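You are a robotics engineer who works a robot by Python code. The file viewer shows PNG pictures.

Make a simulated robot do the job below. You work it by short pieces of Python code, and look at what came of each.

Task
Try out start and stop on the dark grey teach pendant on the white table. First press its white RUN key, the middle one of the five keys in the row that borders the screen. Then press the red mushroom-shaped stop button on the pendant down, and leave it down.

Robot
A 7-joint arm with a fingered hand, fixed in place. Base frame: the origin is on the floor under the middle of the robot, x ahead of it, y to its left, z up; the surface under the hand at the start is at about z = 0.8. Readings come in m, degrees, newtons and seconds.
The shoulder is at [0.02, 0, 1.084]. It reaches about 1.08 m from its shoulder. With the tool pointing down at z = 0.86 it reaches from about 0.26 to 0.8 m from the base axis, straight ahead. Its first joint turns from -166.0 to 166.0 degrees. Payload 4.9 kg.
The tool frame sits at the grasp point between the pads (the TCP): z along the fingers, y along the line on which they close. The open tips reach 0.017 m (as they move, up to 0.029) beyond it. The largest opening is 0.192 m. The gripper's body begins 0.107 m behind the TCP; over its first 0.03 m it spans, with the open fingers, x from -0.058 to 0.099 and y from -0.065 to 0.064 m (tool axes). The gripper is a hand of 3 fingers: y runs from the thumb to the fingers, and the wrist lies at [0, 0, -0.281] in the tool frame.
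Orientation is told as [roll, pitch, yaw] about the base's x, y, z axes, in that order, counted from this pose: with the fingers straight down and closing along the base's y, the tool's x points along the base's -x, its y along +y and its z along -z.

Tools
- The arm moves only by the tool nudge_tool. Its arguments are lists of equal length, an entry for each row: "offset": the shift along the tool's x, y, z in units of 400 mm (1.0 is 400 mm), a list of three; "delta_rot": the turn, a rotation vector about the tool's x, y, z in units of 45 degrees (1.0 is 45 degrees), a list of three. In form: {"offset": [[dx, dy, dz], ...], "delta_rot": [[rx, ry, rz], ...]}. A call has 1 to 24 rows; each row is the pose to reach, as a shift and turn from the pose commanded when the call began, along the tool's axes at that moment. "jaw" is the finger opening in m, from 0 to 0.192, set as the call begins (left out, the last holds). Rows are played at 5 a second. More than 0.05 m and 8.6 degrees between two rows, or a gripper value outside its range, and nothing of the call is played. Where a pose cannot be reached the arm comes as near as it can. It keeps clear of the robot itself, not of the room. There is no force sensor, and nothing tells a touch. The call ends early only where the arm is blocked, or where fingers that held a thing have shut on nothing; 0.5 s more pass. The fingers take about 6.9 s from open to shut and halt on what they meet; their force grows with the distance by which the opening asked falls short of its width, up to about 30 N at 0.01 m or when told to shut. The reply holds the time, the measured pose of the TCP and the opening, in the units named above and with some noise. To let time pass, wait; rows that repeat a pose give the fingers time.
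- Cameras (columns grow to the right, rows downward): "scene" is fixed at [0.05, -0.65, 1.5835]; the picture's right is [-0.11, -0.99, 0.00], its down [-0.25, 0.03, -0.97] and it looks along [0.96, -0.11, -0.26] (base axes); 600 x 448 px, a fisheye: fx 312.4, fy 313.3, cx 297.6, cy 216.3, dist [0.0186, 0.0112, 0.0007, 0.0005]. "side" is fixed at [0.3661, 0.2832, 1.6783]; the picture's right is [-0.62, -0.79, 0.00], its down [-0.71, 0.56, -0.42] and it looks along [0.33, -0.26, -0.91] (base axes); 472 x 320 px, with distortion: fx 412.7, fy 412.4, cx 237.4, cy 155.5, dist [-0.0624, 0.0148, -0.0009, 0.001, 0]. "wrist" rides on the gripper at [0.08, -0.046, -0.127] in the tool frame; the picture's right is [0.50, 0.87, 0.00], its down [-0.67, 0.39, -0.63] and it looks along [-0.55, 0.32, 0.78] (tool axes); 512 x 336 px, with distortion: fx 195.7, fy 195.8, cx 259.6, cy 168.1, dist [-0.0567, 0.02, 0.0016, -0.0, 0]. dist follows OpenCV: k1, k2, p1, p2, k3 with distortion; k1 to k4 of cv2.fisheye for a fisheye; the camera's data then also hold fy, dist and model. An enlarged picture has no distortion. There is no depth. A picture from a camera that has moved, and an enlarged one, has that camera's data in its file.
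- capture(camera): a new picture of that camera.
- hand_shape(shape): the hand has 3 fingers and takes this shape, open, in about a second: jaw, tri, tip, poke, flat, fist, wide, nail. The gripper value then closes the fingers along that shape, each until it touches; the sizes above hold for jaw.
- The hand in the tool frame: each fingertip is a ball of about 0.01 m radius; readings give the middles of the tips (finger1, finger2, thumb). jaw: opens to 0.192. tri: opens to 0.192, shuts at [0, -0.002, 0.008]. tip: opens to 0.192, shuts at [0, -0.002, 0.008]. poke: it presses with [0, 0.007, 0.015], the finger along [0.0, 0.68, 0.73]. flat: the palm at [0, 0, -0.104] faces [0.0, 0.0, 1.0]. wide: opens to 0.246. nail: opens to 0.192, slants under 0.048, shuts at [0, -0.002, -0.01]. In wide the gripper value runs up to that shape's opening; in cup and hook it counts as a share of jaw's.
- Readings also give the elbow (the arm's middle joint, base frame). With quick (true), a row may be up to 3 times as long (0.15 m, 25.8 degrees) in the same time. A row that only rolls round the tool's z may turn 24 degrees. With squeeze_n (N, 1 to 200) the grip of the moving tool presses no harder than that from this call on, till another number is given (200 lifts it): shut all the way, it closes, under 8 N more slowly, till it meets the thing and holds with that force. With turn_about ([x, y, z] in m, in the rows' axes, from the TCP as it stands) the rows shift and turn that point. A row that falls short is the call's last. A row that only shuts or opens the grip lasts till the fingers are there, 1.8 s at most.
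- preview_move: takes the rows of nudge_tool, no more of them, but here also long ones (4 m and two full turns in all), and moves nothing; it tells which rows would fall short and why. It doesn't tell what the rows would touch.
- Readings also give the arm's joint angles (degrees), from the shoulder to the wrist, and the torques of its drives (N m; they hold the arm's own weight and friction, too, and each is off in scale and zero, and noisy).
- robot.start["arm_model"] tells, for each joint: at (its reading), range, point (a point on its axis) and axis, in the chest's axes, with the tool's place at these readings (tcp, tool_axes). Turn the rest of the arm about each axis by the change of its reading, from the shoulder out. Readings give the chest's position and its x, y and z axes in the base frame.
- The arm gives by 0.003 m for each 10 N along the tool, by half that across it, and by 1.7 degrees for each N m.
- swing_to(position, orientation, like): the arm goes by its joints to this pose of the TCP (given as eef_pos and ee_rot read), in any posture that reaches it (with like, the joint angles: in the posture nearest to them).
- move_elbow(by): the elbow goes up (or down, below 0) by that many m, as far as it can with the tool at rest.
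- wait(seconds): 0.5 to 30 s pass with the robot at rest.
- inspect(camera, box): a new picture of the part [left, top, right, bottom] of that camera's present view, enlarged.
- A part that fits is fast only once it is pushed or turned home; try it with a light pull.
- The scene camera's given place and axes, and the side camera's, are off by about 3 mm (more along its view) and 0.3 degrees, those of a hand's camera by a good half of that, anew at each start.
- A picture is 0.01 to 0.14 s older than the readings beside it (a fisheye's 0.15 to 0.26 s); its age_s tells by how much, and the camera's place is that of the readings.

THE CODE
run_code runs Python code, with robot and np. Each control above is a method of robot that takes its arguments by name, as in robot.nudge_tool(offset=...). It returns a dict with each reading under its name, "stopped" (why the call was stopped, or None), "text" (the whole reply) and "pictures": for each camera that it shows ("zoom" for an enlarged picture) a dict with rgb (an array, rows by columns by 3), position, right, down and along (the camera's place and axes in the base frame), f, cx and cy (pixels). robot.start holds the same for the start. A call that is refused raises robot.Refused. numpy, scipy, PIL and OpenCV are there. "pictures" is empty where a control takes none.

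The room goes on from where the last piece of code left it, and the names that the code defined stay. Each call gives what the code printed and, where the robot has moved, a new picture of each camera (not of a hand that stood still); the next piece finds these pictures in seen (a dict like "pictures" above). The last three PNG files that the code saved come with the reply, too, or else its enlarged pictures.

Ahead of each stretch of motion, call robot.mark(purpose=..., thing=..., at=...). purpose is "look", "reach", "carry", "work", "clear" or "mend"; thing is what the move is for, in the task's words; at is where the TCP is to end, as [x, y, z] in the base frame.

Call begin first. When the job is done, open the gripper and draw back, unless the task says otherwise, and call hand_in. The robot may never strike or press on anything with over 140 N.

Request:
begin()

```text
The code runs in /workdir/runs/start0.
time: 0.0
eef_pos: [0.5306, 0.088, 1.11]
ee_rot: [0.0, 0.0, 0.0]
grip_width: 0.192
shape: jaw
fingertips: [[0.0916, 0.0539, 0.0083], [-0.0913, 0.0529, 0.0076], [-0.0004, -0.1061, 0.0082]]
joint angles: [-17.4, 4.4, 8.4, 88.0, 0.0, 79.1, -72.6]
joint torques: [0.24, -18.63, -15.63, -13.24, -1.05, 0.02, 0.39]
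elbow: [0.1071, 0.0302, 1.4317]
chest position: [0.0006, 0.0001, 1.0832]
chest axes: [[1.0, -0.0004, -0.0001], [0.0004, 1.0, 0.0], [0.0001, 0.0, 1.0]]
at 0 s; pictures: scene, wrist, side
```

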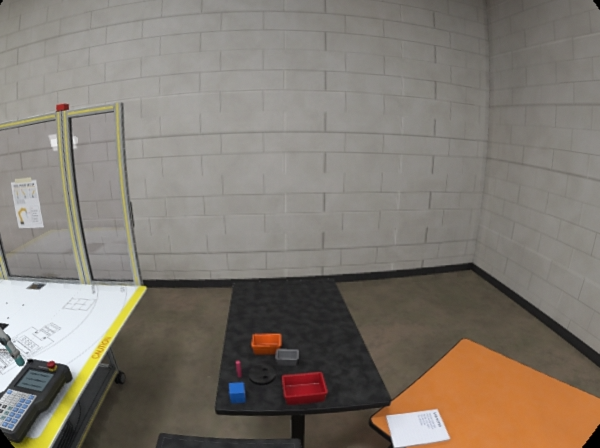

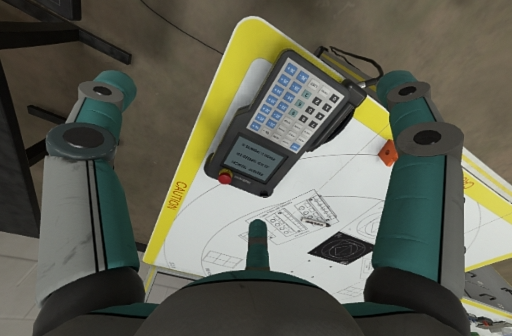

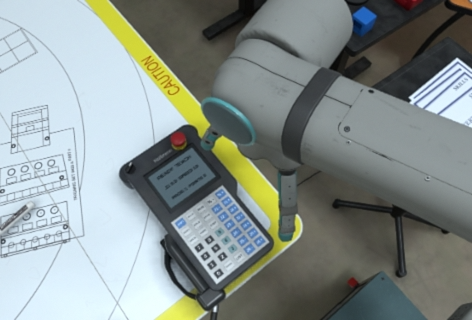

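```python
print(robot.start.keys())
print(robot.start['arm_model'])
for k,v in robot.start['pictures'].items():
    print(k,{a:b for a,b in v.items() if a!='rgb'})
z1=robot.inspect(camera='side',box=[110,115,290,305])
z2=robot.inspect(camera='wrist',box=[195,40,365,210])
z3=robot.inspect(camera='scene',box=[0,345,100,445])
for z in (z1,z2,z3):
    v=z['pictures']['zoom']; print(v['rgb'].shape,{a:b for a,b in v.items() if a!='rgb'})
```

```text
dict_keys(['stopped', 'text', 'time', 'eef_pos', 'ee_rot', 'grip_width', 'shape', 'fingertips', 'joint angles', 'joint torques', 'elbow', 'chest position', 'chest axes', 'pictures', 'arm_model'])
{'at': [-17.4, 4.43, 8.45, 88.0, -0.01, 79.11, -72.58], 'range': [[-164.0, 164.0], [-84.0, 118.0], [-26.0, 95.0], [2.0, 147.0], [-164.0, 164.0], [-115.0, 115.0], [-172.0, 172.0]], 'point': [[0.02, 0.0, -0.1732], [0.0199, -0.0001, 0.0002], [0.0333, 0.0041, 0.1806], [0.1086, 0.0277, 0.3481], [0.242, 0.0695, 0.3615], [0.5309, 0.0885, 0.3074], [0.5309, 0.0885, 0.2374]], 'axis': [[0.0001, 0.0, -1.0], [-0.299, 0.9543, 0.0], [-0.299, 0.9543, 0.0], [-0.299, 0.9543, 0.0], [0.9371, 0.2936, -0.1888], [-0.299, 0.9543, -0.0001], [0.0002, 0.0, -1.0]], 'slides': [False, False, False, False, False, False, False], 'tcp': [0.5309, 0.0885, 0.0263], 'tool_axes': [[-1.0, 0.0004, -0.0002], [0.0004, 1.0, 0.0], [0.0002, 0.0, -1.0]]}
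scene {'position': array([ 0.05  , -0.65  ,  1.5835]), 'right': array([-0.1106, -0.9939,  0.    ]), 'down': array([-0.254 ,  0.0283, -0.9668]), 'along': array([ 0.9609, -0.1069, -0.2555]), 'f': 312.4, 'cx': 297.6, 'cy': 216.3, 'fy': 313.3, 'dist': array([0.0186, 0.0112, 0.0007, 0.0005]), 'model': 'fisheye', 'age_s': 0.212}
wrist {'position': array([0.4523, 0.0432, 1.2369]), 'right': array([-0.5   ,  0.866 , -0.0024]), 'down': array([0.6704, 0.3889, 0.632 ]), 'along': array([ 0.5482,  0.3144, -0.775 ]), 'f': 195.7, 'cx': 259.6, 'cy': 168.1, 'fy': 195.8, 'dist': array([-0.0567,  0.02  ,  0.0016, -0.    ,  0.    ]), 'model': 'radial', 'age_s': 0.085}
side {'position': array([0.3661, 0.2832, 1.6783]), 'right': array([-0.6193, -0.7852,  0.    ]), 'down': array([-0.7116,  0.5612, -0.4227]), 'along': array([ 0.3319, -0.2618, -0.9063]), 'f': 412.7, 'cx': 237.4, 'cy': 155.5, 'fy': 412.4, 'dist': array([-0.0624,  0.0148, -0.0009,  0.001 ,  0.    ]), 'model': 'radial', 'age_s': 0.099}
(319, 472, 3) {'position': array([0.3661, 0.2832, 1.6783]), 'right': array([-0.6193, -0.7852,  0.    ]), 'down': array([-0.7116,  0.5612, -0.4227]), 'along': array([ 0.3319, -0.2618, -0.9063]), 'f': 682.9, 'cx': 299.1, 'cy': 67.3, 'age_s': 0.099}
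(333, 512, 3) {'position': array([0.4523, 0.0432, 1.2369]), 'right': array([-0.5   ,  0.866 , -0.0024]), 'down': array([0.6704, 0.3889, 0.632 ]), 'along': array([ 0.5482,  0.3144, -0.775 ]), 'f': 371.8, 'cx': 215.3, 'cy': 252.1, 'age_s': 0.085}
(600, 600, 3) {'position': array([ 0.05  , -0.65  ,  1.5835]), 'right': array([-0.1106, -0.9939,  0.    ]), 'down': array([-0.254 ,  0.0283, -0.9668]), 'along': array([ 0.9609, -0.1069, -0.2555]), 'f': 365.1, 'cx': 782.9, 'cy': -183.2, 'age_s': 0.212}
at 0 s; pictures: 002_zoom.png, 003_zoom.png, 004_zoom.png
```

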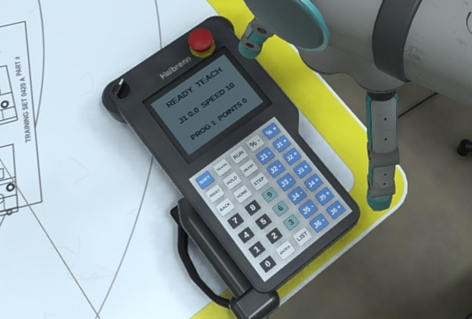

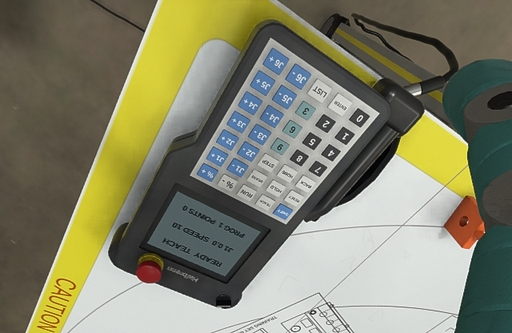

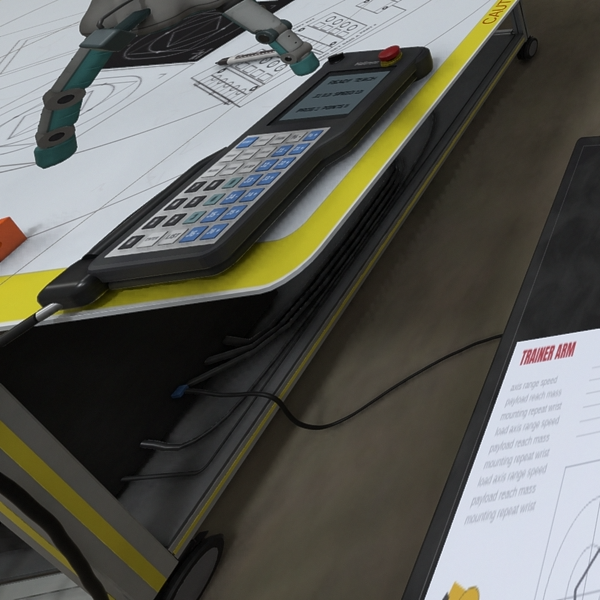

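```python
import cv2
from PIL import Image
def zoom(cam,box,name,sc=2):
    z=robot.inspect(camera=cam,box=box)['pictures']['zoom']
    im=Image.fromarray(z['rgb'].astype('uint8'))
    im.resize((im.width*sc,im.height*sc),Image.BICUBIC).save(name)
    print(name,z['rgb'].shape,{a:b for a,b in z.items() if a in('f','cx','cy')})
    return z
zs=zoom('side',[165,178,275,288],'s1.png')
zw=zoom('wrist',[238,55,348,160],'w1.png')
zc=zoom('scene',[0,380,45,435],'c1.png')
```

```text
s1.png (319, 472, 3) {'f': 1181.6, 'cx': 286.4, 'cy': -64.6}
w1.png (333, 512, 3) {'f': 601.1, 'cx': 150.1, 'cy': 357.5}
c1.png (600, 600, 3) {'f': 427.4, 'cx': 916.4, 'cy': -316.8}
at 0 s; pictures: s1.png, w1.png, c1.png
```

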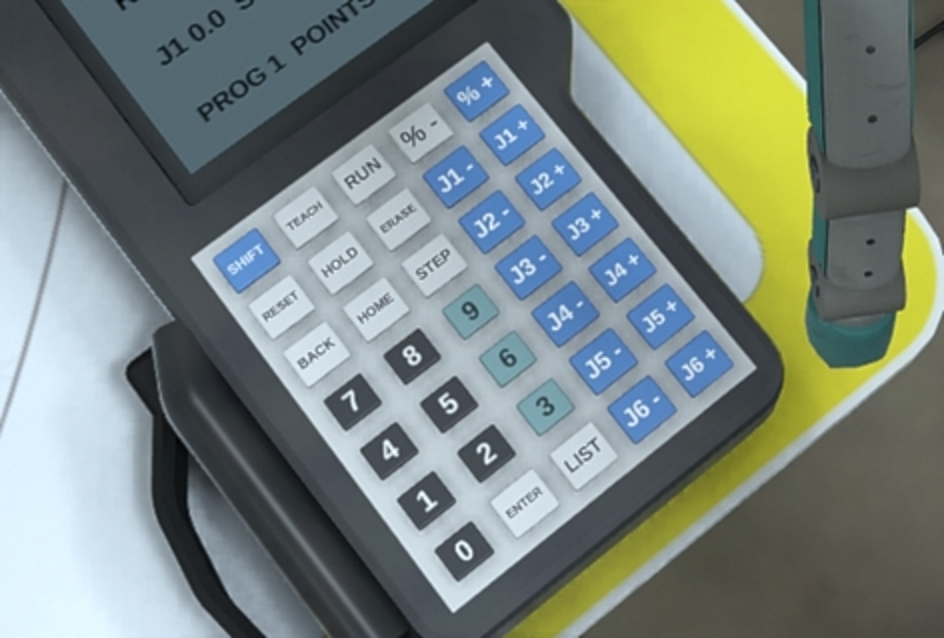

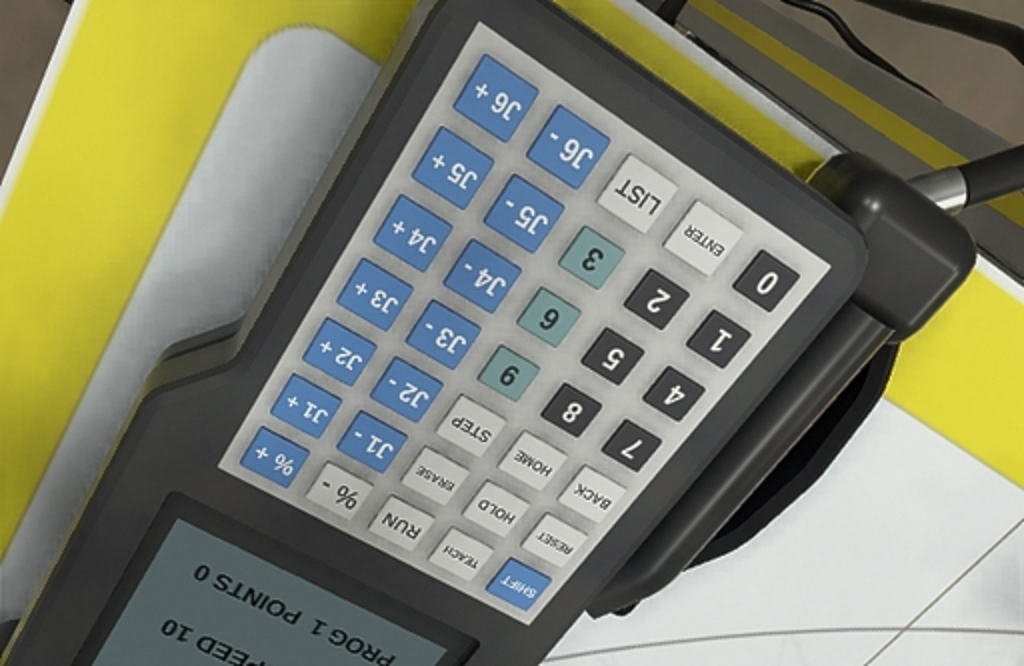

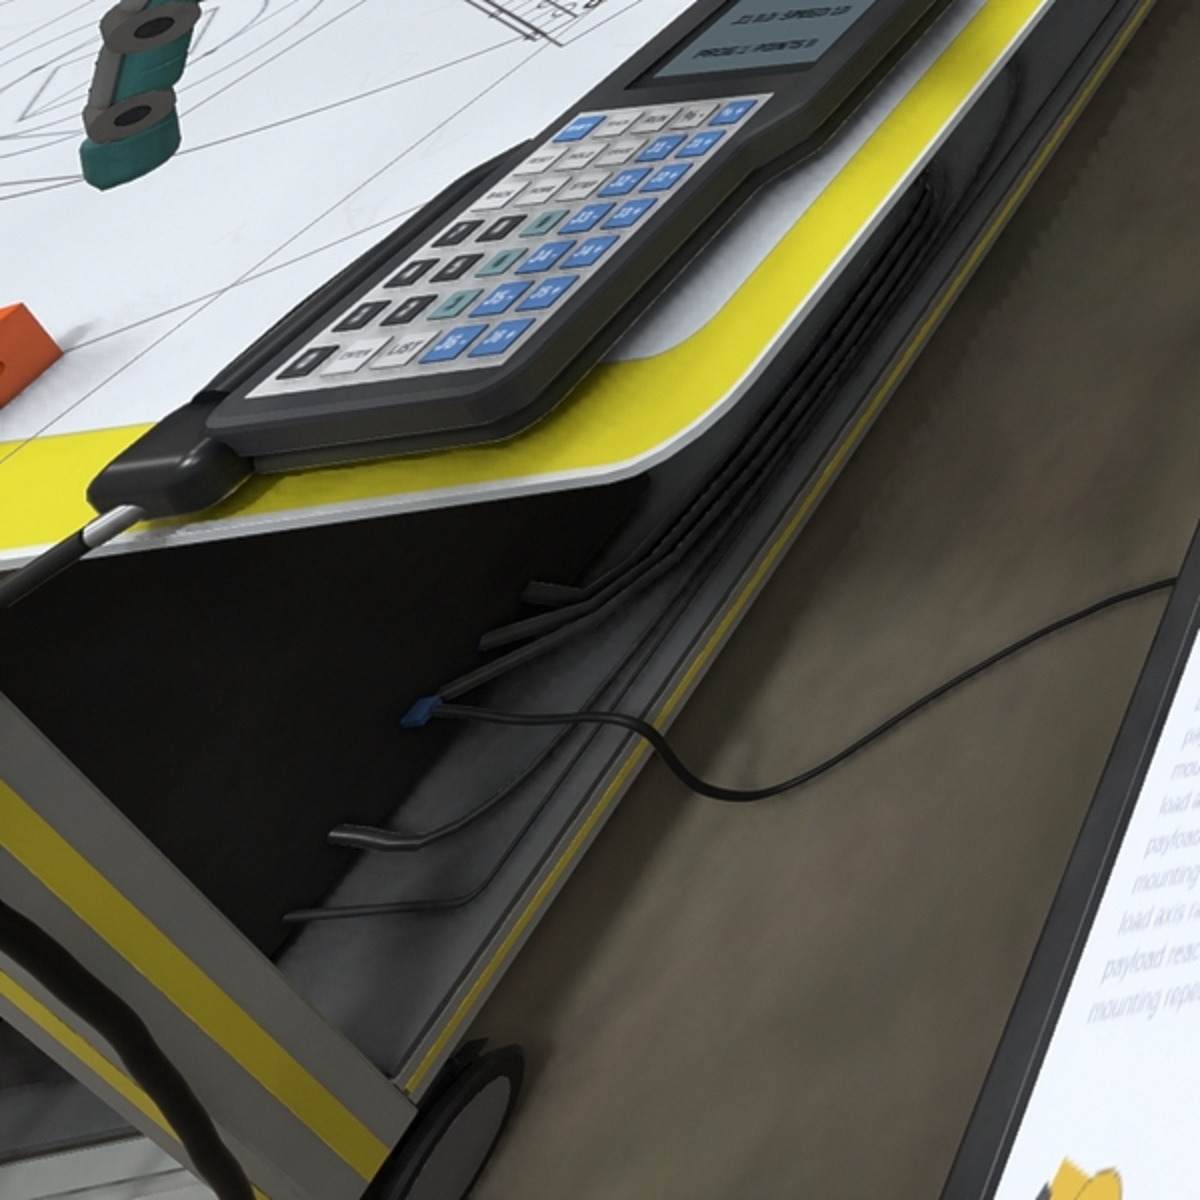

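```python
def ray(c,u,v,sc=1):
    u=(u+0.5)/sc-0.5; v=(v+0.5)/sc-0.5
    d=c['along']+c['right']*(u-c['cx'])/c['f']+c['down']*(v-c['cy'])/c['f']
    return np.array(c['position']),d/np.linalg.norm(d)
def tri(rays):
    A=np.zeros((3,3));b=np.zeros(3)
    for p,d in rays:
        M=np.eye(3)-np.outer(d,d);A+=M;b+=M@p
    x=np.linalg.solve(A,b)
    return x,[round(float(np.linalg.norm(np.cross(x-p,d)))*1000,1) for p,d in rays]
def proj(c,X,sc=1):
    d=np.array(X)-c['position']
    z=d@c['along']
    return np.array([(d@c['right']/z*c['f']+c['cx']+0.5)*sc-0.5,(d@c['down']/z*c['f']+c['cy']+0.5)*sc-0.5])
pts={'RUN':[(362,173),(402,523),(656,118)],
'SHIFT':[(246,260),(519,586),(576,127)],
'%+':[(476,92),(274,459),(733,111)],
'0':[(463,551),(767,281),(306,361)],
'J6+':[(699,363),(496,97),(501,336)],
'cTL':[(191,257),(529,625),(562,114)],
'cTR':[(487,42),(218,465),(774,93)],
'cBR':[(756,368),(481,21),(502,365)],
'cBL':[(453,612),(831,266),(244,397)]}
np.set_printoptions(precision=4,suppress=True)
for k,v in pts.items():
    r=[ray(c,*p,sc=2) for c,p in zip((zs,zw,zc),v)]
    print(k,tri(r),tri(r[:2]),tri(r[1:]),tri([r[0],r[2]]))
zs2=zoom('side',[150,120,210,165],'s2.png')
zw2=zoom('wrist',[200,155,260,200],'w2.png')
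zc2=zoom('scene',[40,355,65,380],'c2.png',1)
```

```text
RUN (array([0.6196, 0.1802, 0.8699]), [4.2, 0.8, 4.3]) (array([0.6189, 0.1811, 0.866 ]), [2.0, 2.0]) (array([0.6199, 0.1775, 0.873 ]), [2.1, 2.1]) (array([0.6197, 0.1806, 0.8701]), [4.2, 4.2])
SHIFT (array([0.6191, 0.2309, 0.8708]), [4.5, 1.2, 3.8]) (array([0.6187, 0.232 , 0.8667]), [2.5, 2.5]) (array([0.6189, 0.2271, 0.875 ]), [1.4, 1.4]) (array([0.6188, 0.2315, 0.8712]), [4.1, 4.1])
%+ (array([0.6199, 0.1295, 0.8688]), [4.9, 0.9, 4.1]) (array([0.6186, 0.1302, 0.8669]), [2.9, 2.9]) (array([0.6217, 0.1283, 0.8703]), [1.6, 1.6]) (array([0.6196, 0.1298, 0.8687]), [4.5, 4.5])
0 (array([0.493 , 0.2312, 0.8686]), [4.3, 1.0, 3.7]) (array([0.492 , 0.2328, 0.8628]), [2.0, 2.0]) (array([0.4937, 0.2272, 0.873 ]), [1.1, 1.1]) (array([0.4928, 0.2316, 0.8691]), [4.0, 4.0])
J6+ (array([0.4928, 0.1292, 0.869 ]), [4.2, 0.8, 3.7]) (array([0.492 , 0.1299, 0.8616]), [1.9, 1.9]) (array([0.494 , 0.1271, 0.8718]), [1.4, 1.4]) (array([0.4927, 0.1297, 0.8691]), [3.9, 3.9])
cTL (array([0.6289, 0.2451, 0.8749]), [3.4, 3.9, 2.6]) (array([0.6319, 0.2466, 0.865 ]), [2.3, 2.3]) (array([0.6236, 0.2353, 0.8855]), [0.6, 0.6]) (array([0.628 , 0.2469, 0.8764]), [2.2, 2.2])
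cTR (array([0.6328, 0.1145, 0.8667]), [4.2, 0.5, 3.8]) (array([0.6314, 0.1151, 0.8654]), [2.3, 2.3]) (array([0.6344, 0.1135, 0.8678]), [1.7, 1.7]) (array([0.6327, 0.1147, 0.8667]), [4.0, 4.0])
cBR (array([0.4799, 0.1147, 0.8657]), [4.1, 0.4, 3.7]) (array([0.4786, 0.1154, 0.8604]), [2.0, 2.0]) (array([0.4815, 0.1135, 0.8672]), [1.6, 1.6]) (array([0.4796, 0.1147, 0.8658]), [3.9, 3.9])
cBL (array([0.48  , 0.2456, 0.8666]), [4.5, 0.9, 3.9]) (array([0.4787, 0.2473, 0.8613]), [2.2, 2.2]) (array([0.481 , 0.2417, 0.8708]), [1.1, 1.1]) (array([0.4797, 0.2459, 0.8671]), [4.2, 4.2])
s2.png (319, 472, 3) {'f': 2911.4, 'cx': 642.1, 'cy': 251.2}
w2.png (333, 512, 3) {'f': 1439.5, 'cx': 474.9, 'cy': 96.9}
c2.png (600, 600, 3) {'f': 2238.2, 'cx': 2717.3, 'cy': -1189.7}
at 0 s; pictures: s2.png, w2.png, c2.png
```

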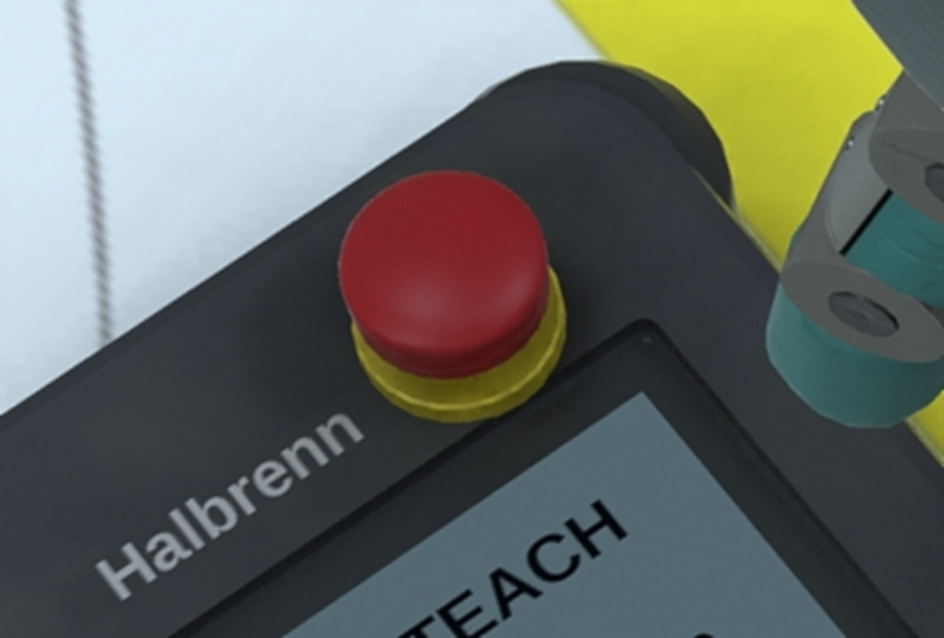

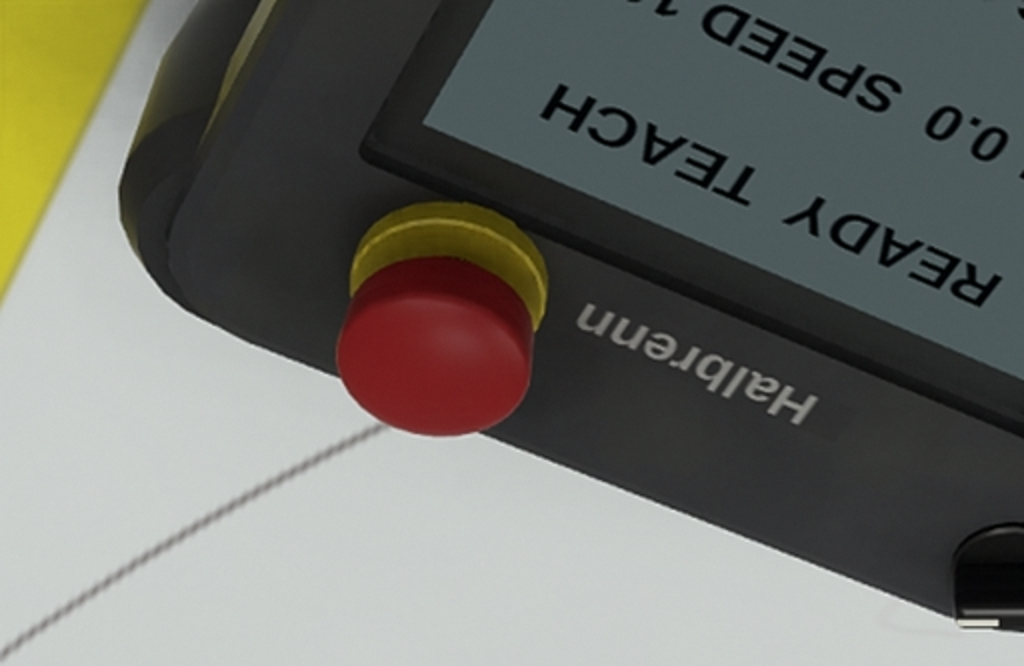

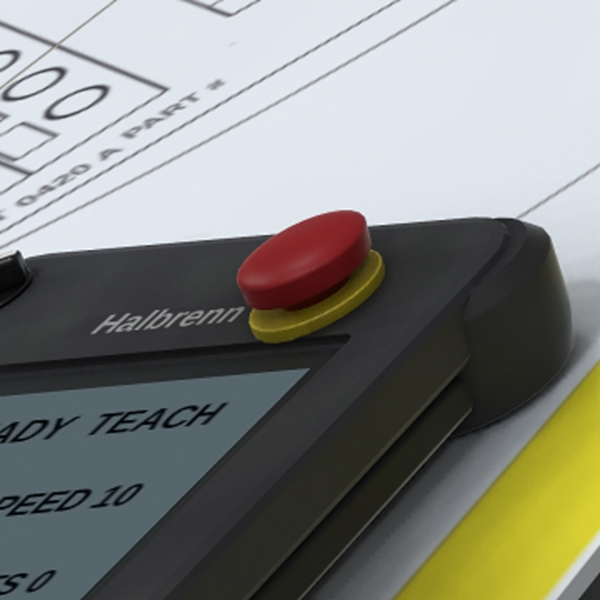

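```python
r=[ray(zs2,443,258,2),ray(zw2,433,366,2),ray(zc2,301,247,1)]
print('stop',tri(r),tri(r[:2]),tri(r[1:]))
r=[ray(zs2,642,391,2),ray(zw2,423,124,2),ray(zc2,310,368,1)]
print('screen corner',tri(r),tri(r[:2]),tri(r[1:]))
robot.mark(purpose='reach',thing='white RUN key of the teach pendant',at=[0.619,0.180,0.90])
R=robot.hand_shape(shape='poke')
print(R['text'])
```

```text
stop (array([0.7712, 0.1288, 0.8897]), [4.3, 0.4, 4.0]) (array([0.7675, 0.1295, 0.8918]), [2.2, 2.2]) (array([0.7748, 0.1292, 0.8889]), [1.7, 1.7])
screen corner (array([0.7468, 0.1125, 0.8624]), [4.5, 0.8, 3.8]) (array([0.743 , 0.1133, 0.8653]), [2.5, 2.5]) (array([0.7501, 0.1126, 0.8618]), [1.4, 1.4])
time: 1.6
eef_pos: [0.5306, 0.088, 1.1101]
ee_rot: [0.0, 0.0, 0.0]
grip_width: 0.0
shape: poke
fingertips: [[0.0243, 0.0141, -0.0375], [-0.0244, 0.0139, -0.0361], [-0.0001, 0.0052, 0.0057]]
joint angles: [-17.4, 4.4, 8.4, 88.0, 0.0, 79.1, -72.6]
joint torques: [0.23, -18.55, -15.63, -13.29, -1.0, -0.05, 0.41]
elbow: [0.1071, 0.0302, 1.4317]
chest position: [0.0006, 0.0001, 1.0832]
chest axes: [[1.0, -0.0004, -0.0001], [0.0004, 1.0, 0.0], [0.0001, 0.0, 1.0]]
at 2 s; pictures: scene, wrist, side
```

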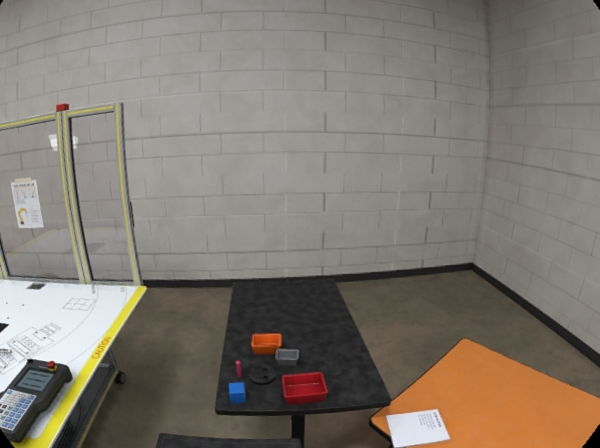

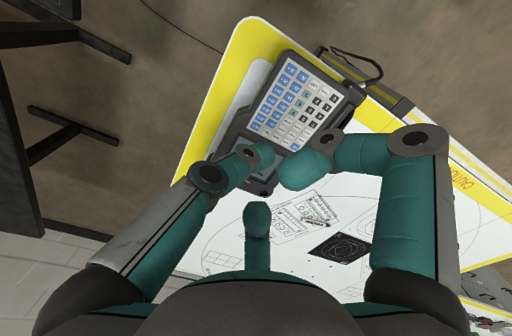

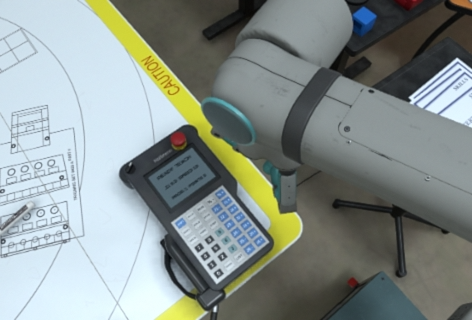

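```python
zw3=zoom('wrist',[215,120,315,190],'w3.png')
zs3=zoom('side',[200,130,310,220],'s3.png')
from scipy.spatial.transform import Rotation as Rot
R0=np.diag([-1.,1,-1])
def Rtool(rpy): return Rot.from_euler('xyz',rpy,degrees=True).as_matrix()@R0
T=Rtool(R['ee_rot']);P=np.array(R['eef_pos'])
for t in R['fingertips']+[[0,0.007,0.015]]:
    X=P+T@np.array(t);print(X,proj(zw3,X,2),proj(zs3,X,2))
```

```text
w3.png (333, 512, 3) {'f': 923.8, 'cx': 230.0, 'cy': 229.1}
s3.png (319, 472, 3) {'f': 1457.1, 'cx': 173.5, 'cy': 90.0}
[0.5063 0.1021 1.1476] [842.8451 500.1005] [628.1845 296.7159]
[0.555  0.1019 1.1462] [457.6802 895.4179] [472.3073 125.1672]
[0.5307 0.0932 1.1044] [511.9484 323.9176] [567.9962 268.3703]
[0.5306 0.095  1.0951] [527.4118 272.7901] [559.006  290.3666]
at 2 s; pictures: w3.png, s3.png
```

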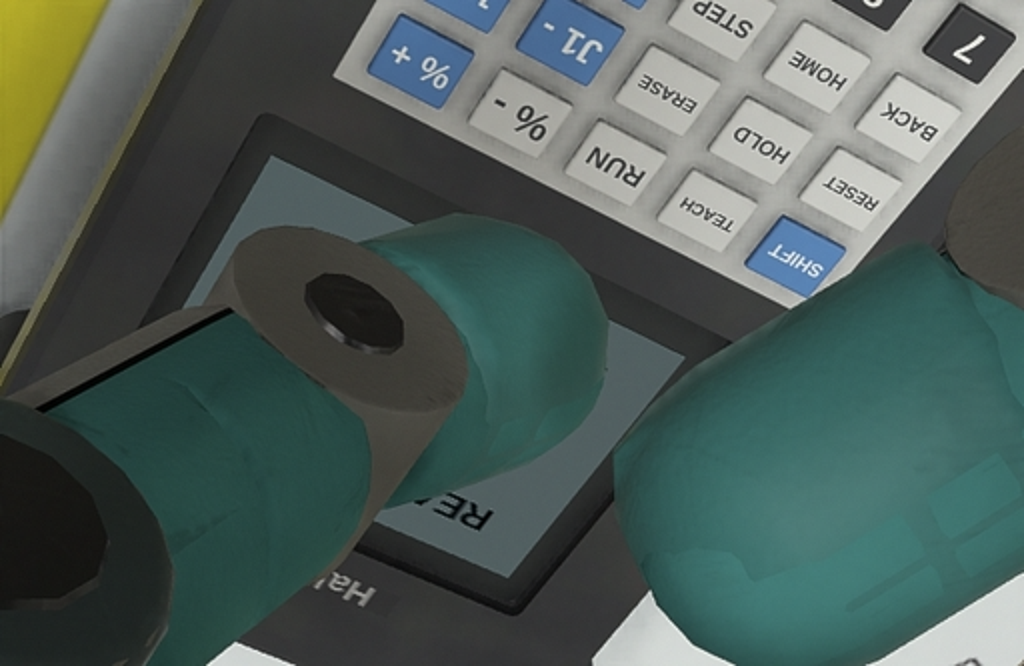

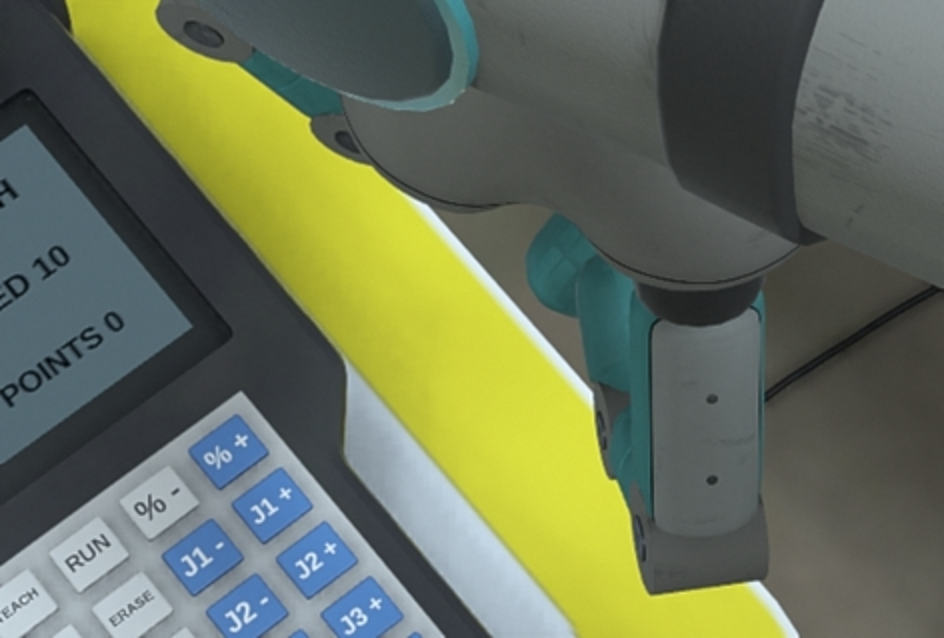

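```python
cmd=np.array([0.5306,0.088,1.11])   # commanded TCP, orientation stays straight down
def rows_path(path):
    return [list(map(float,(R0.T@(np.array(p)-cmd))/0.4)) for p in path]
def smooth(a,b,n):
    s=np.arange(1,n+1)/n; s=3*s**2-2*s**3
    return [np.array(a)+(np.array(b)-np.array(a))*k for k in s]
def play(path,preview=False):
    global cmd
    off=rows_path(path)
    if preview:
        print(robot.preview_move(offset=off,delta_rot=[[0,0,0]]*len(off))['text']);return
    r=robot.nudge_tool(offset=off,delta_rot=[[0,0,0]]*len(off))
    cmd=np.array(path[-1]); print('cmd',cmd,'stopped',r['stopped']);print(r['text'])
    return r
tgt=np.array([0.6195,0.173,0.924])
p=smooth(cmd,tgt,9)
play(p,True)
robot.mark(purpose='reach',thing='white RUN key of the teach pendant',at=tgt.tolist())
R=play(p)
```

```text
every row is in reach
fingertips at the last pose, as now bent (base frame): [[0.596, 0.188, 0.961], [0.644, 0.188, 0.961], [0.62, 0.179, 0.918]]
cmd [0.6195 0.173  0.924 ] stopped None
time: 3.8
eef_pos: [0.6208, 0.1723, 0.9229]
ee_rot: [-0.1, 0.1, 0.0]
grip_width: 0.0
shape: poke
fingertips: [[0.0247, 0.0141, -0.0401], [-0.0254, 0.0155, -0.0396], [-0.0009, 0.0, 0.0076]]
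joint angles: [-22.4, 26.4, 14.0, 76.2, 0.0, 63.5, -67.6]
joint torques: [0.61, -27.19, -18.4, -12.29, -0.81, -0.03, 0.36]
elbow: [0.2321, 0.0883, 1.3563]
joints allow a turn about the tool's z of: [240.0, -100.0]
chest position: [0.0006, 0.0001, 1.0832]
chest axes: [[1.0, -0.0004, -0.0001], [0.0004, 1.0, -0.0001], [0.0001, 0.0001, 1.0]]
at 4 s; pictures: scene, wrist, side
```

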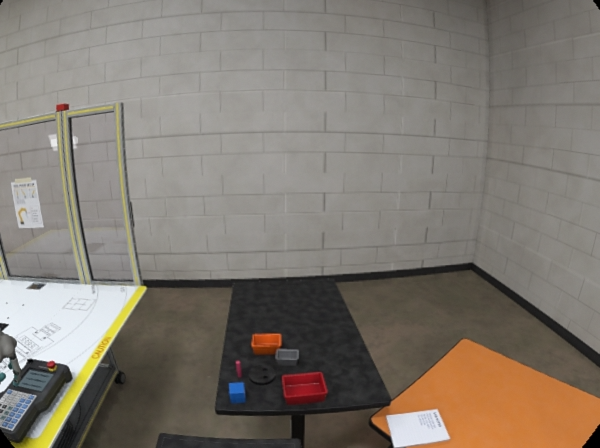

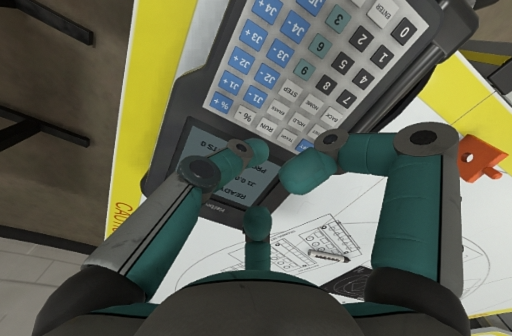

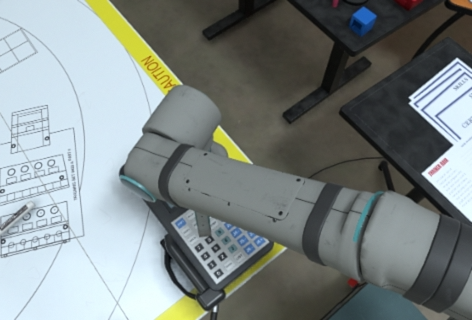

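```python
zw4=zoom('wrist',[200,75,340,170],'w4.png')
zw5=zoom('wrist',[190,0,430,160],'w5.png')
zc4=zoom('scene',[0,368,35,405],'c4.png')
for i in range(4):
    r=robot.capture(camera='wrist'); print(r['text'])
    c=r['pictures']['wrist'];print(c['position'],c['along'])
print({a:b for a,b in zw4.items() if a!='rgb'})
```

```text
w4.png (333, 512, 3) {'f': 670.6, 'cx': 219.2, 'cy': 326.3}
w5.png (333, 512, 3) {'f': 388.2, 'cx': 151.3, 'cy': 348.9}
c4.png (600, 600, 3) {'f': 1505.6, 'cx': 2405.2, 'cy': -980.6}
taken
[0.5424 0.1278 1.0506] [ 0.5467  0.315  -0.7758]
taken
[0.5424 0.1278 1.0506] [ 0.5467  0.315  -0.7758]
taken
[0.5424 0.1278 1.0506] [ 0.5467  0.315  -0.7758]
taken
[0.5424 0.1278 1.0506] [ 0.5467  0.315  -0.7758]
{'position': array([0.5424, 0.1278, 1.0506]), 'right': array([-0.5004,  0.8658, -0.0012]), 'down': array([0.6712, 0.3889, 0.631 ]), 'along': array([ 0.5467,  0.315 , -0.7758]), 'f': 670.6, 'cx': 219.2, 'cy': 326.3, 'age_s': 0.091}
at 4 s; pictures: w4.png, w5.png, c4.png
```

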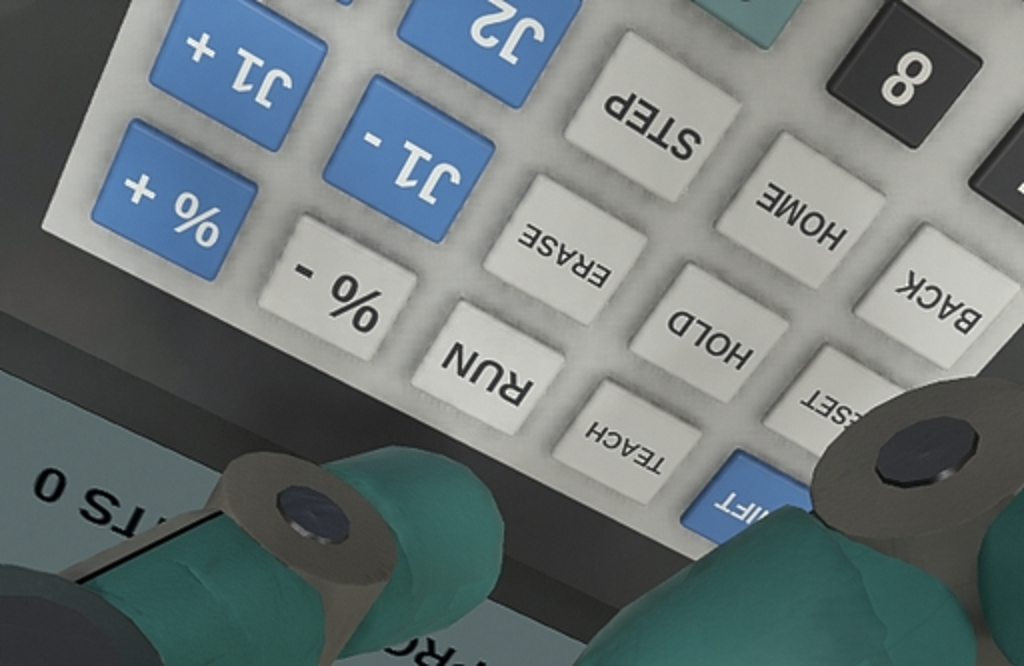

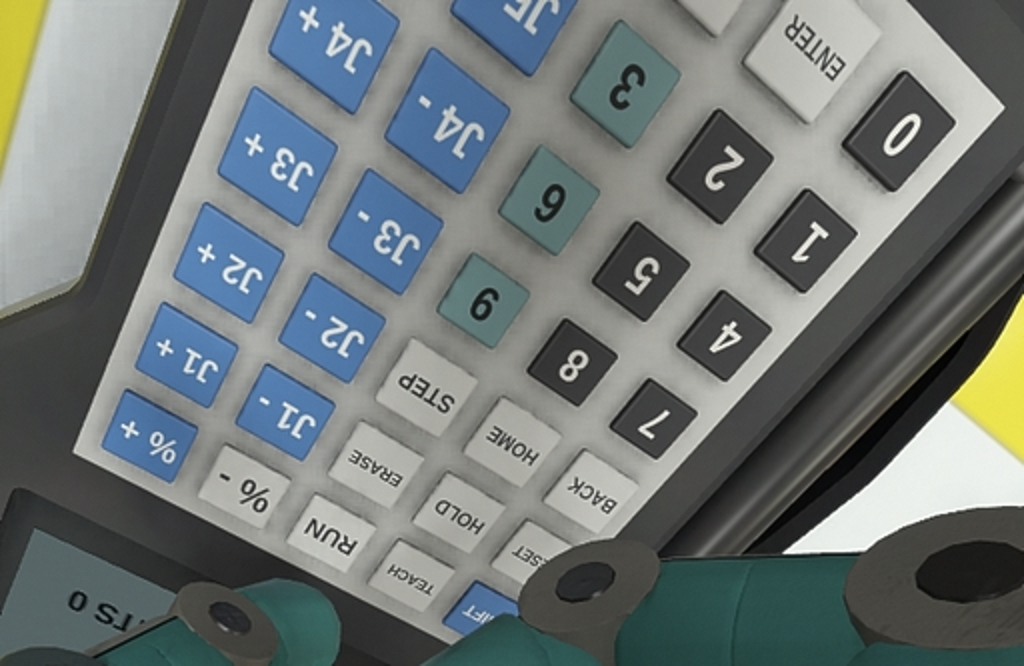

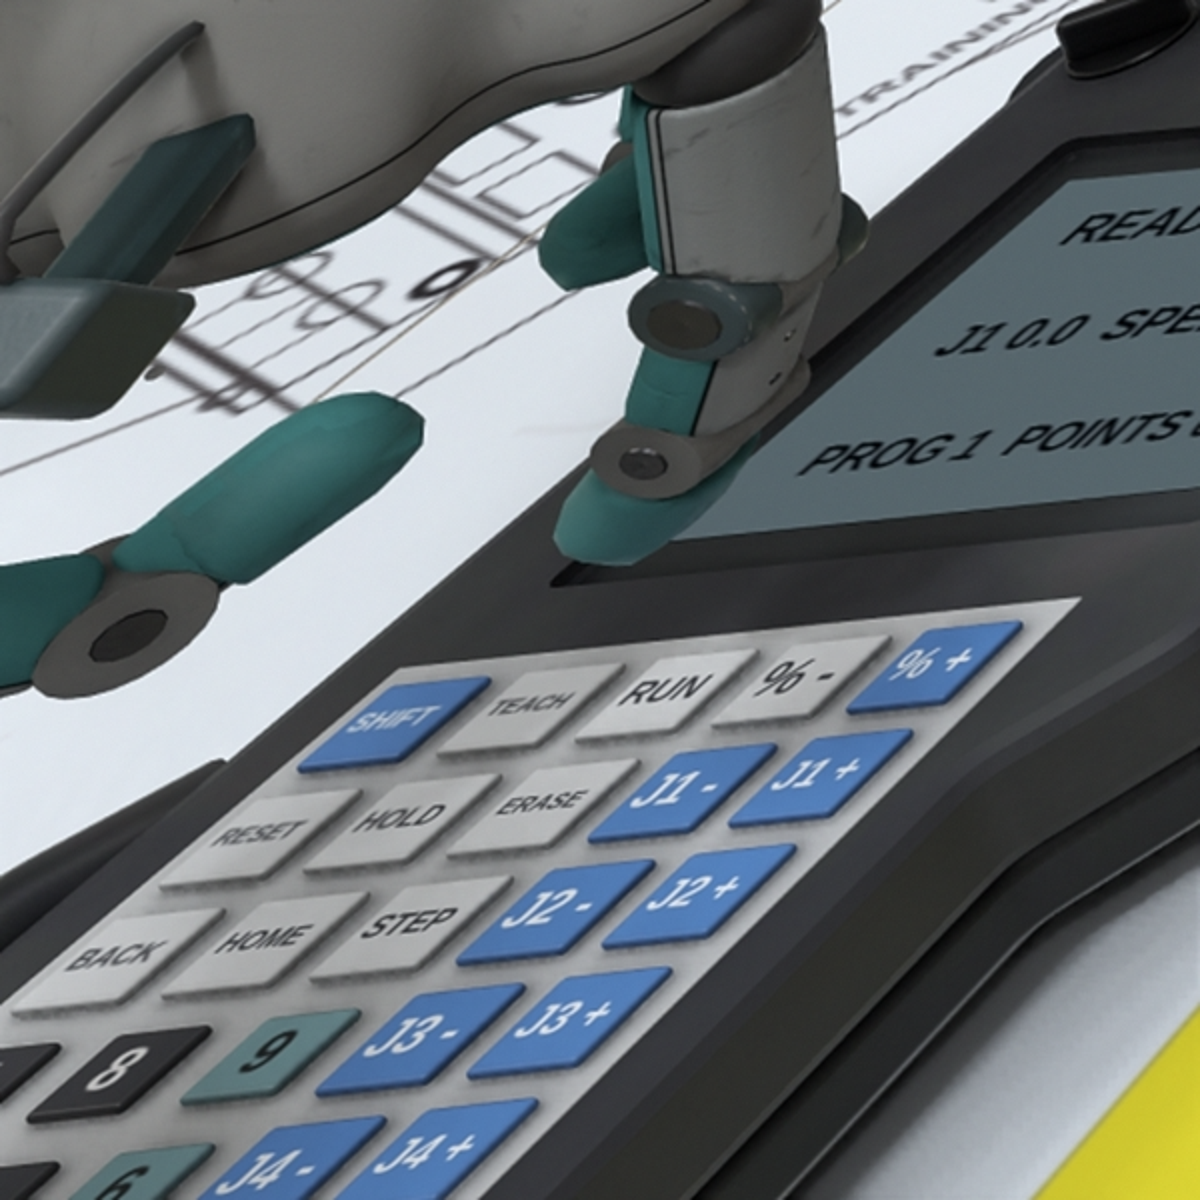

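```python
from scipy.optimize import least_squares
cams={'s1':(zs,'side',2),'w1':(zw,'wrist',2),'c1':(zc,'scene',2),'w3':(zw3,'wrist',2),'w4':(zw4,'wrist',2),'w5':(zw5,'wrist',2),'c4':(zc4,'scene',2),
      's2':(zs2,'side',2),'w2':(zw2,'wrist',2),'c2':(zc2,'scene',1),'s3':(zs3,'side',2)}
obs={'RUN':dict(s1=(362,173),w1=(402,523),w3=(616,163),w4=(488,367),w5=(331,533),c4=(668,692)),
'%+':dict(s1=(476,92),w1=(274,459),w3=(420,63),w4=(174,201),w5=(149,436),c4=(934,663)),
'SHIFT':dict(s1=(246,260),w1=(519,586),w3=(796,258),c4=(394,721)),
'0':dict(s1=(463,551),w1=(767,281),w5=(899,131),c1=(306,360)),
'8':dict(s1=(411,355),w1=(571,410),w4=(906,73),w5=(573,362),c4=(119,1071)),
'J3+':dict(s1=(585,224),w1=(374,293),w5=(278,156),c4=(570,1020)),
'J1-':dict(s1=(455,177),w1=(372,441),w4=(409,159),w5=(286,412),c4=(682,790)),
'J6+':dict(s1=(699,363),w1=(496,97),c1=(501,336)),
'cTR':dict(s1=(487,42),w1=(218,465),w3=(332,75),w4=(41,227),w5=(73,452),c4=(1081,598)),
'cBL':dict(s1=(453,612),w1=(831,266),w5=(1005,107),c1=(244,397)),
'scr':dict(s2=(642,391),w2=(423,124),c2=(310,368)),
'stop':dict(s2=(443,258),w2=(433,366),c2=(301,247)),
'pivot':dict(w4=(314,513),c4=(642,463)),
}
ci={'side':0,'scene':1,'wrist':2}
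def corr(c,kind,x):
    e=x[6*ci[kind]:6*ci[kind]+6]
    M=np.array([c['right'],c['down'],c['along']]).T
    M2=M@Rot.from_rotvec(e[3:]).as_matrix()
    d=dict(c);d['position']=c['position']+M@e[:3];d['right'],d['down'],d['along']=M2.T
    return d
def ba():
    names=list(obs)
    X0=[tri([ray(cams[k][0],*uv,cams[k][2]) for k,uv in obs[n].items()])[0] for n in names]
    sig=np.array([.002,.002,.004]+[np.radians(.25)]*3);sig=np.r_[sig,sig,sig*.55]
    def res(x):
        r=list(x[:18]/sig)
        for i,n in enumerate(names):
            X=x[18+3*i:21+3*i]
            for k,uv in obs[n].items():
                c,kind,sc=cams[k]
                r+=list((proj(corr(c,kind,x),X,sc)-uv)/(6 if n=='stop' else 1.5))
        return np.array(r)
    s=least_squares(res,np.r_[np.zeros(18),np.ravel(X0)],x_scale=0.001)
    cov=np.linalg.inv(s.jac.T@s.jac)
    print('cost',s.cost,len(s.fun),'cam',s.x[:18]/sig)
    for i,n in enumerate(names):print(n,s.x[18+3*i:21+3*i],np.sqrt(np.diag(cov))[18+3*i:21+3*i])
    return s.x
xb=ba()
T=Rtool(R['ee_rot']);P=np.array(R['eef_pos'])
for t in R['fingertips']:
    X=P+T@np.array(t);print(X,proj(corr(zw4,'wrist',xb),X,2),proj(corr(zc4,'scene',xb),X,2),proj(zc4,X,2))
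```

```text
cost 12.449806563983312 128 cam [-0.2847 -0.3274 -0.3467  0.5795 -0.6134 -0.2064  0.5004 -0.1013 -0.5833
  0.0069 -0.6604 -0.6701  0.1967 -0.0957  0.4956  0.3314  1.5032  0.7397]
RUN [0.6205 0.1824 0.8651] [0.0014 0.0012 0.002 ]
%+ [0.6204 0.1312 0.8658] [0.0014 0.0011 0.0019]
SHIFT [0.6205 0.2336 0.8653] [0.0014 0.0013 0.002 ]
0 [0.4931 0.2333 0.8647] [0.0013 0.0012 0.0019]
8 [0.5568 0.2077 0.8651] [0.0013 0.0012 0.0019]
J3+ [0.5567 0.131  0.8651] [0.0013 0.0011 0.0019]
J1- [0.5991 0.1567 0.8654] [0.0014 0.0012 0.0019]
J6+ [0.4929 0.1308 0.8658] [0.0014 0.0012 0.0021]
cTR [0.634  0.1164 0.8636] [0.0014 0.0011 0.0019]
cBL [0.48   0.2481 0.8629] [0.0013 0.0013 0.0019]
scr [0.7479 0.1145 0.86  ] [0.0016 0.0012 0.0021]
stop [0.7724 0.131  0.8872] [0.0021 0.0014 0.0027]
pivot [0.6111 0.1541 0.9392] [0.0014 0.0012 0.0018]
[0.5962 0.1865 0.963 ] [711.9094 697.4654] [323.0763 465.2639] [289.6376 497.3537]
[0.6463 0.1879 0.9624] [ 433.947  1006.3518] [625.7005 228.2011] [596.1262 256.2346]
[0.6217 0.1723 0.9153] [423.7587 531.485 ] [645.43   505.5205] [616.7515 535.6874]
at 4 s; pictures: none, as the robot has not moved
```

```python
path=[[0.6194,0.1750,0.920],[0.6192,0.1790,0.911],[0.6190,0.1815,0.901],[0.6190,0.1820,0.893],[0.6190,0.1820,0.887],[0.6190,0.1820,0.883],[0.6190,0.1820,0.8805],[0.6190,0.1820,0.8785]]
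robot.mark(purpose='work',thing='white RUN key of the teach pendant',at=path[-1])
R=play(path)
zw6=zoom('wrist',[190,110,320,230],'w6.png')
zc6=zoom('scene',[5,362,55,405],'c6.png')
```

```text
cmd [0.619  0.182  0.8785] stopped None
time: 5.8
eef_pos: [0.6197, 0.1834, 0.8806]
ee_rot: [0.0, -0.1, 0.0]
grip_width: 0.0
shape: poke
fingertips: [[0.0247, 0.0141, -0.0401], [-0.0254, 0.0155, -0.0396], [0.0003, 0.0011, 0.007]]
joint angles: [-23.3, 28.4, 15.9, 76.6, -0.1, 59.0, -66.7]
joint torques: [-0.49, -22.71, -15.54, -10.28, -0.17, -0.17, 0.39]
elbow: [0.2422, 0.0962, 1.3444]
joints allow a turn about the tool's z of: [240.0, -100.0]
chest position: [0.0005, 0.0, 1.0832]
chest axes: [[1.0, -0.0004, 0.0], [0.0004, 1.0, 0.0], [0.0, 0.0, 1.0]]
w6.png (333, 512, 3) {'f': 536.6, 'cx': 268.9, 'cy': 161.3}
c6.png (600, 600, 3) {'f': 1208.8, 'cx': 1868.9, 'cy': -680.9}
at 6 s; pictures: scene, wrist, side, w6.png, c6.png
```

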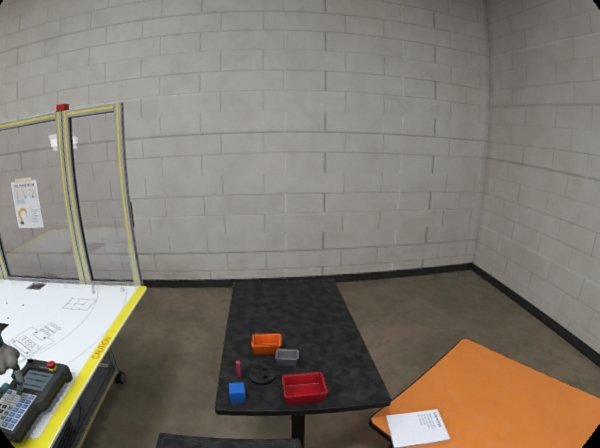

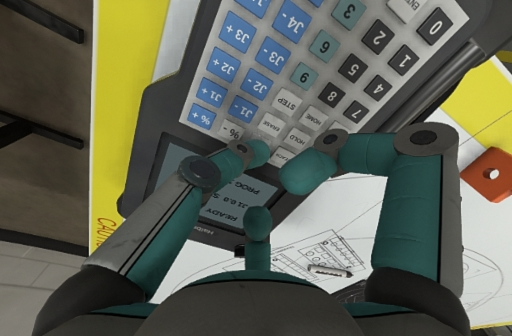

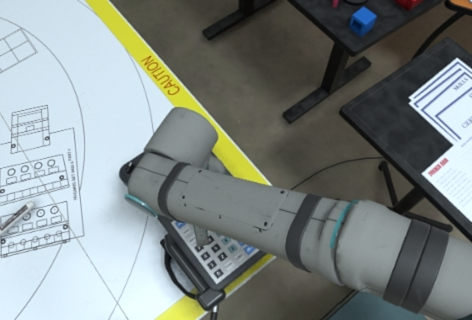

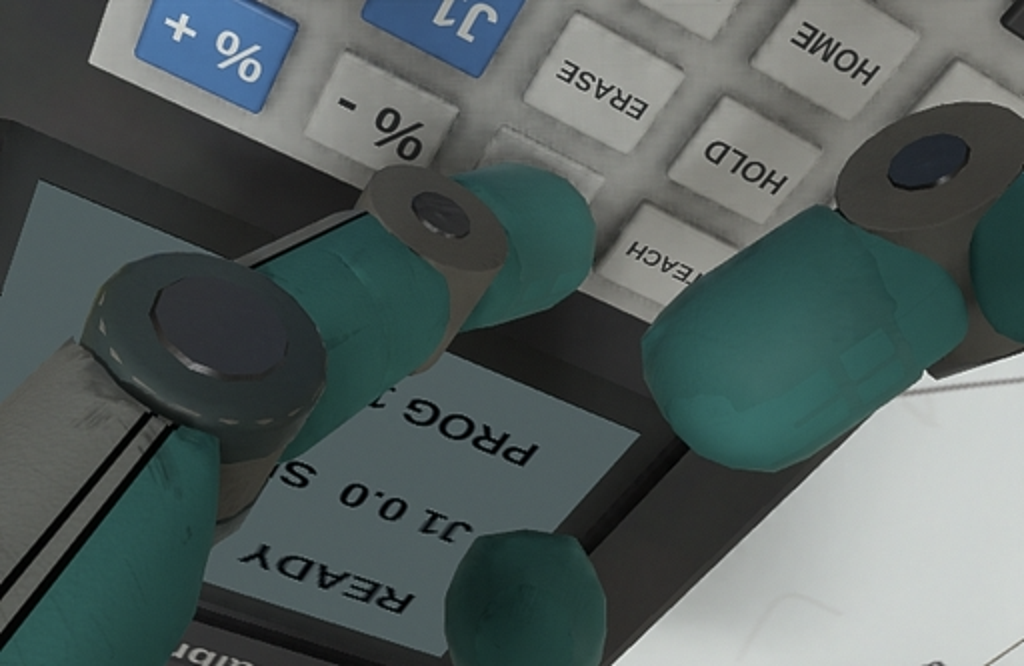

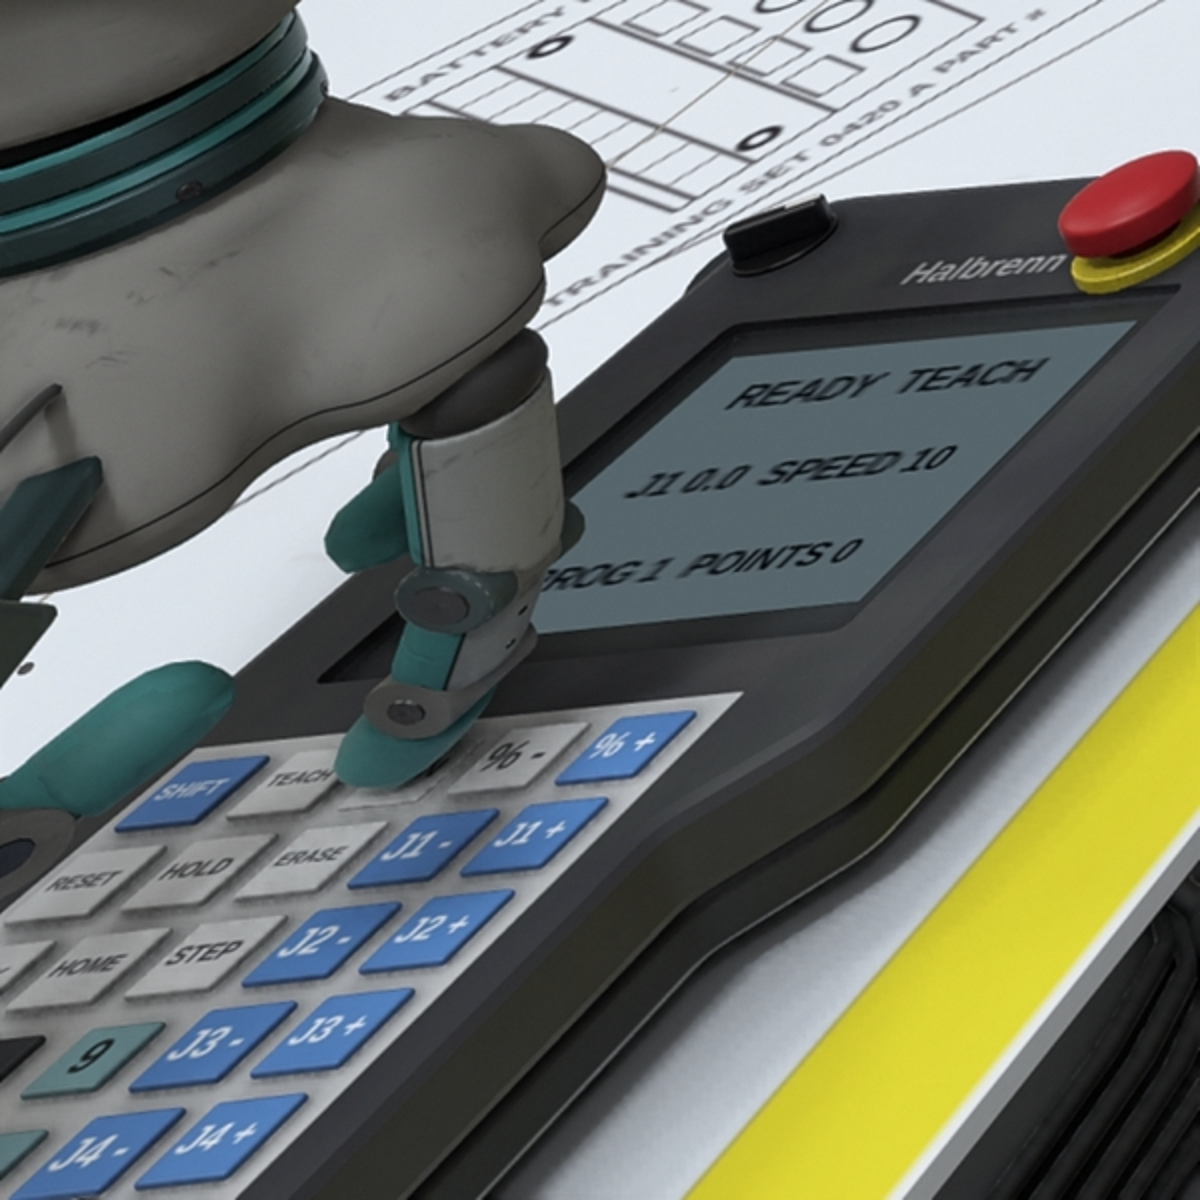

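```python
zc7=zoom('scene',[10,384,32,400],'c7.png')
zw7=zoom('wrist',[235,115,305,170],'w7.png')
```

```text
c7.png (600, 600, 3) {'f': 2238.2, 'cx': 3359.3, 'cy': -1638.7}
w7.png (333, 512, 3) {'f': 1176.3, 'cx': 192.8, 'cy': 321.4}
at 6 s; pictures: c7.png, w7.png
```

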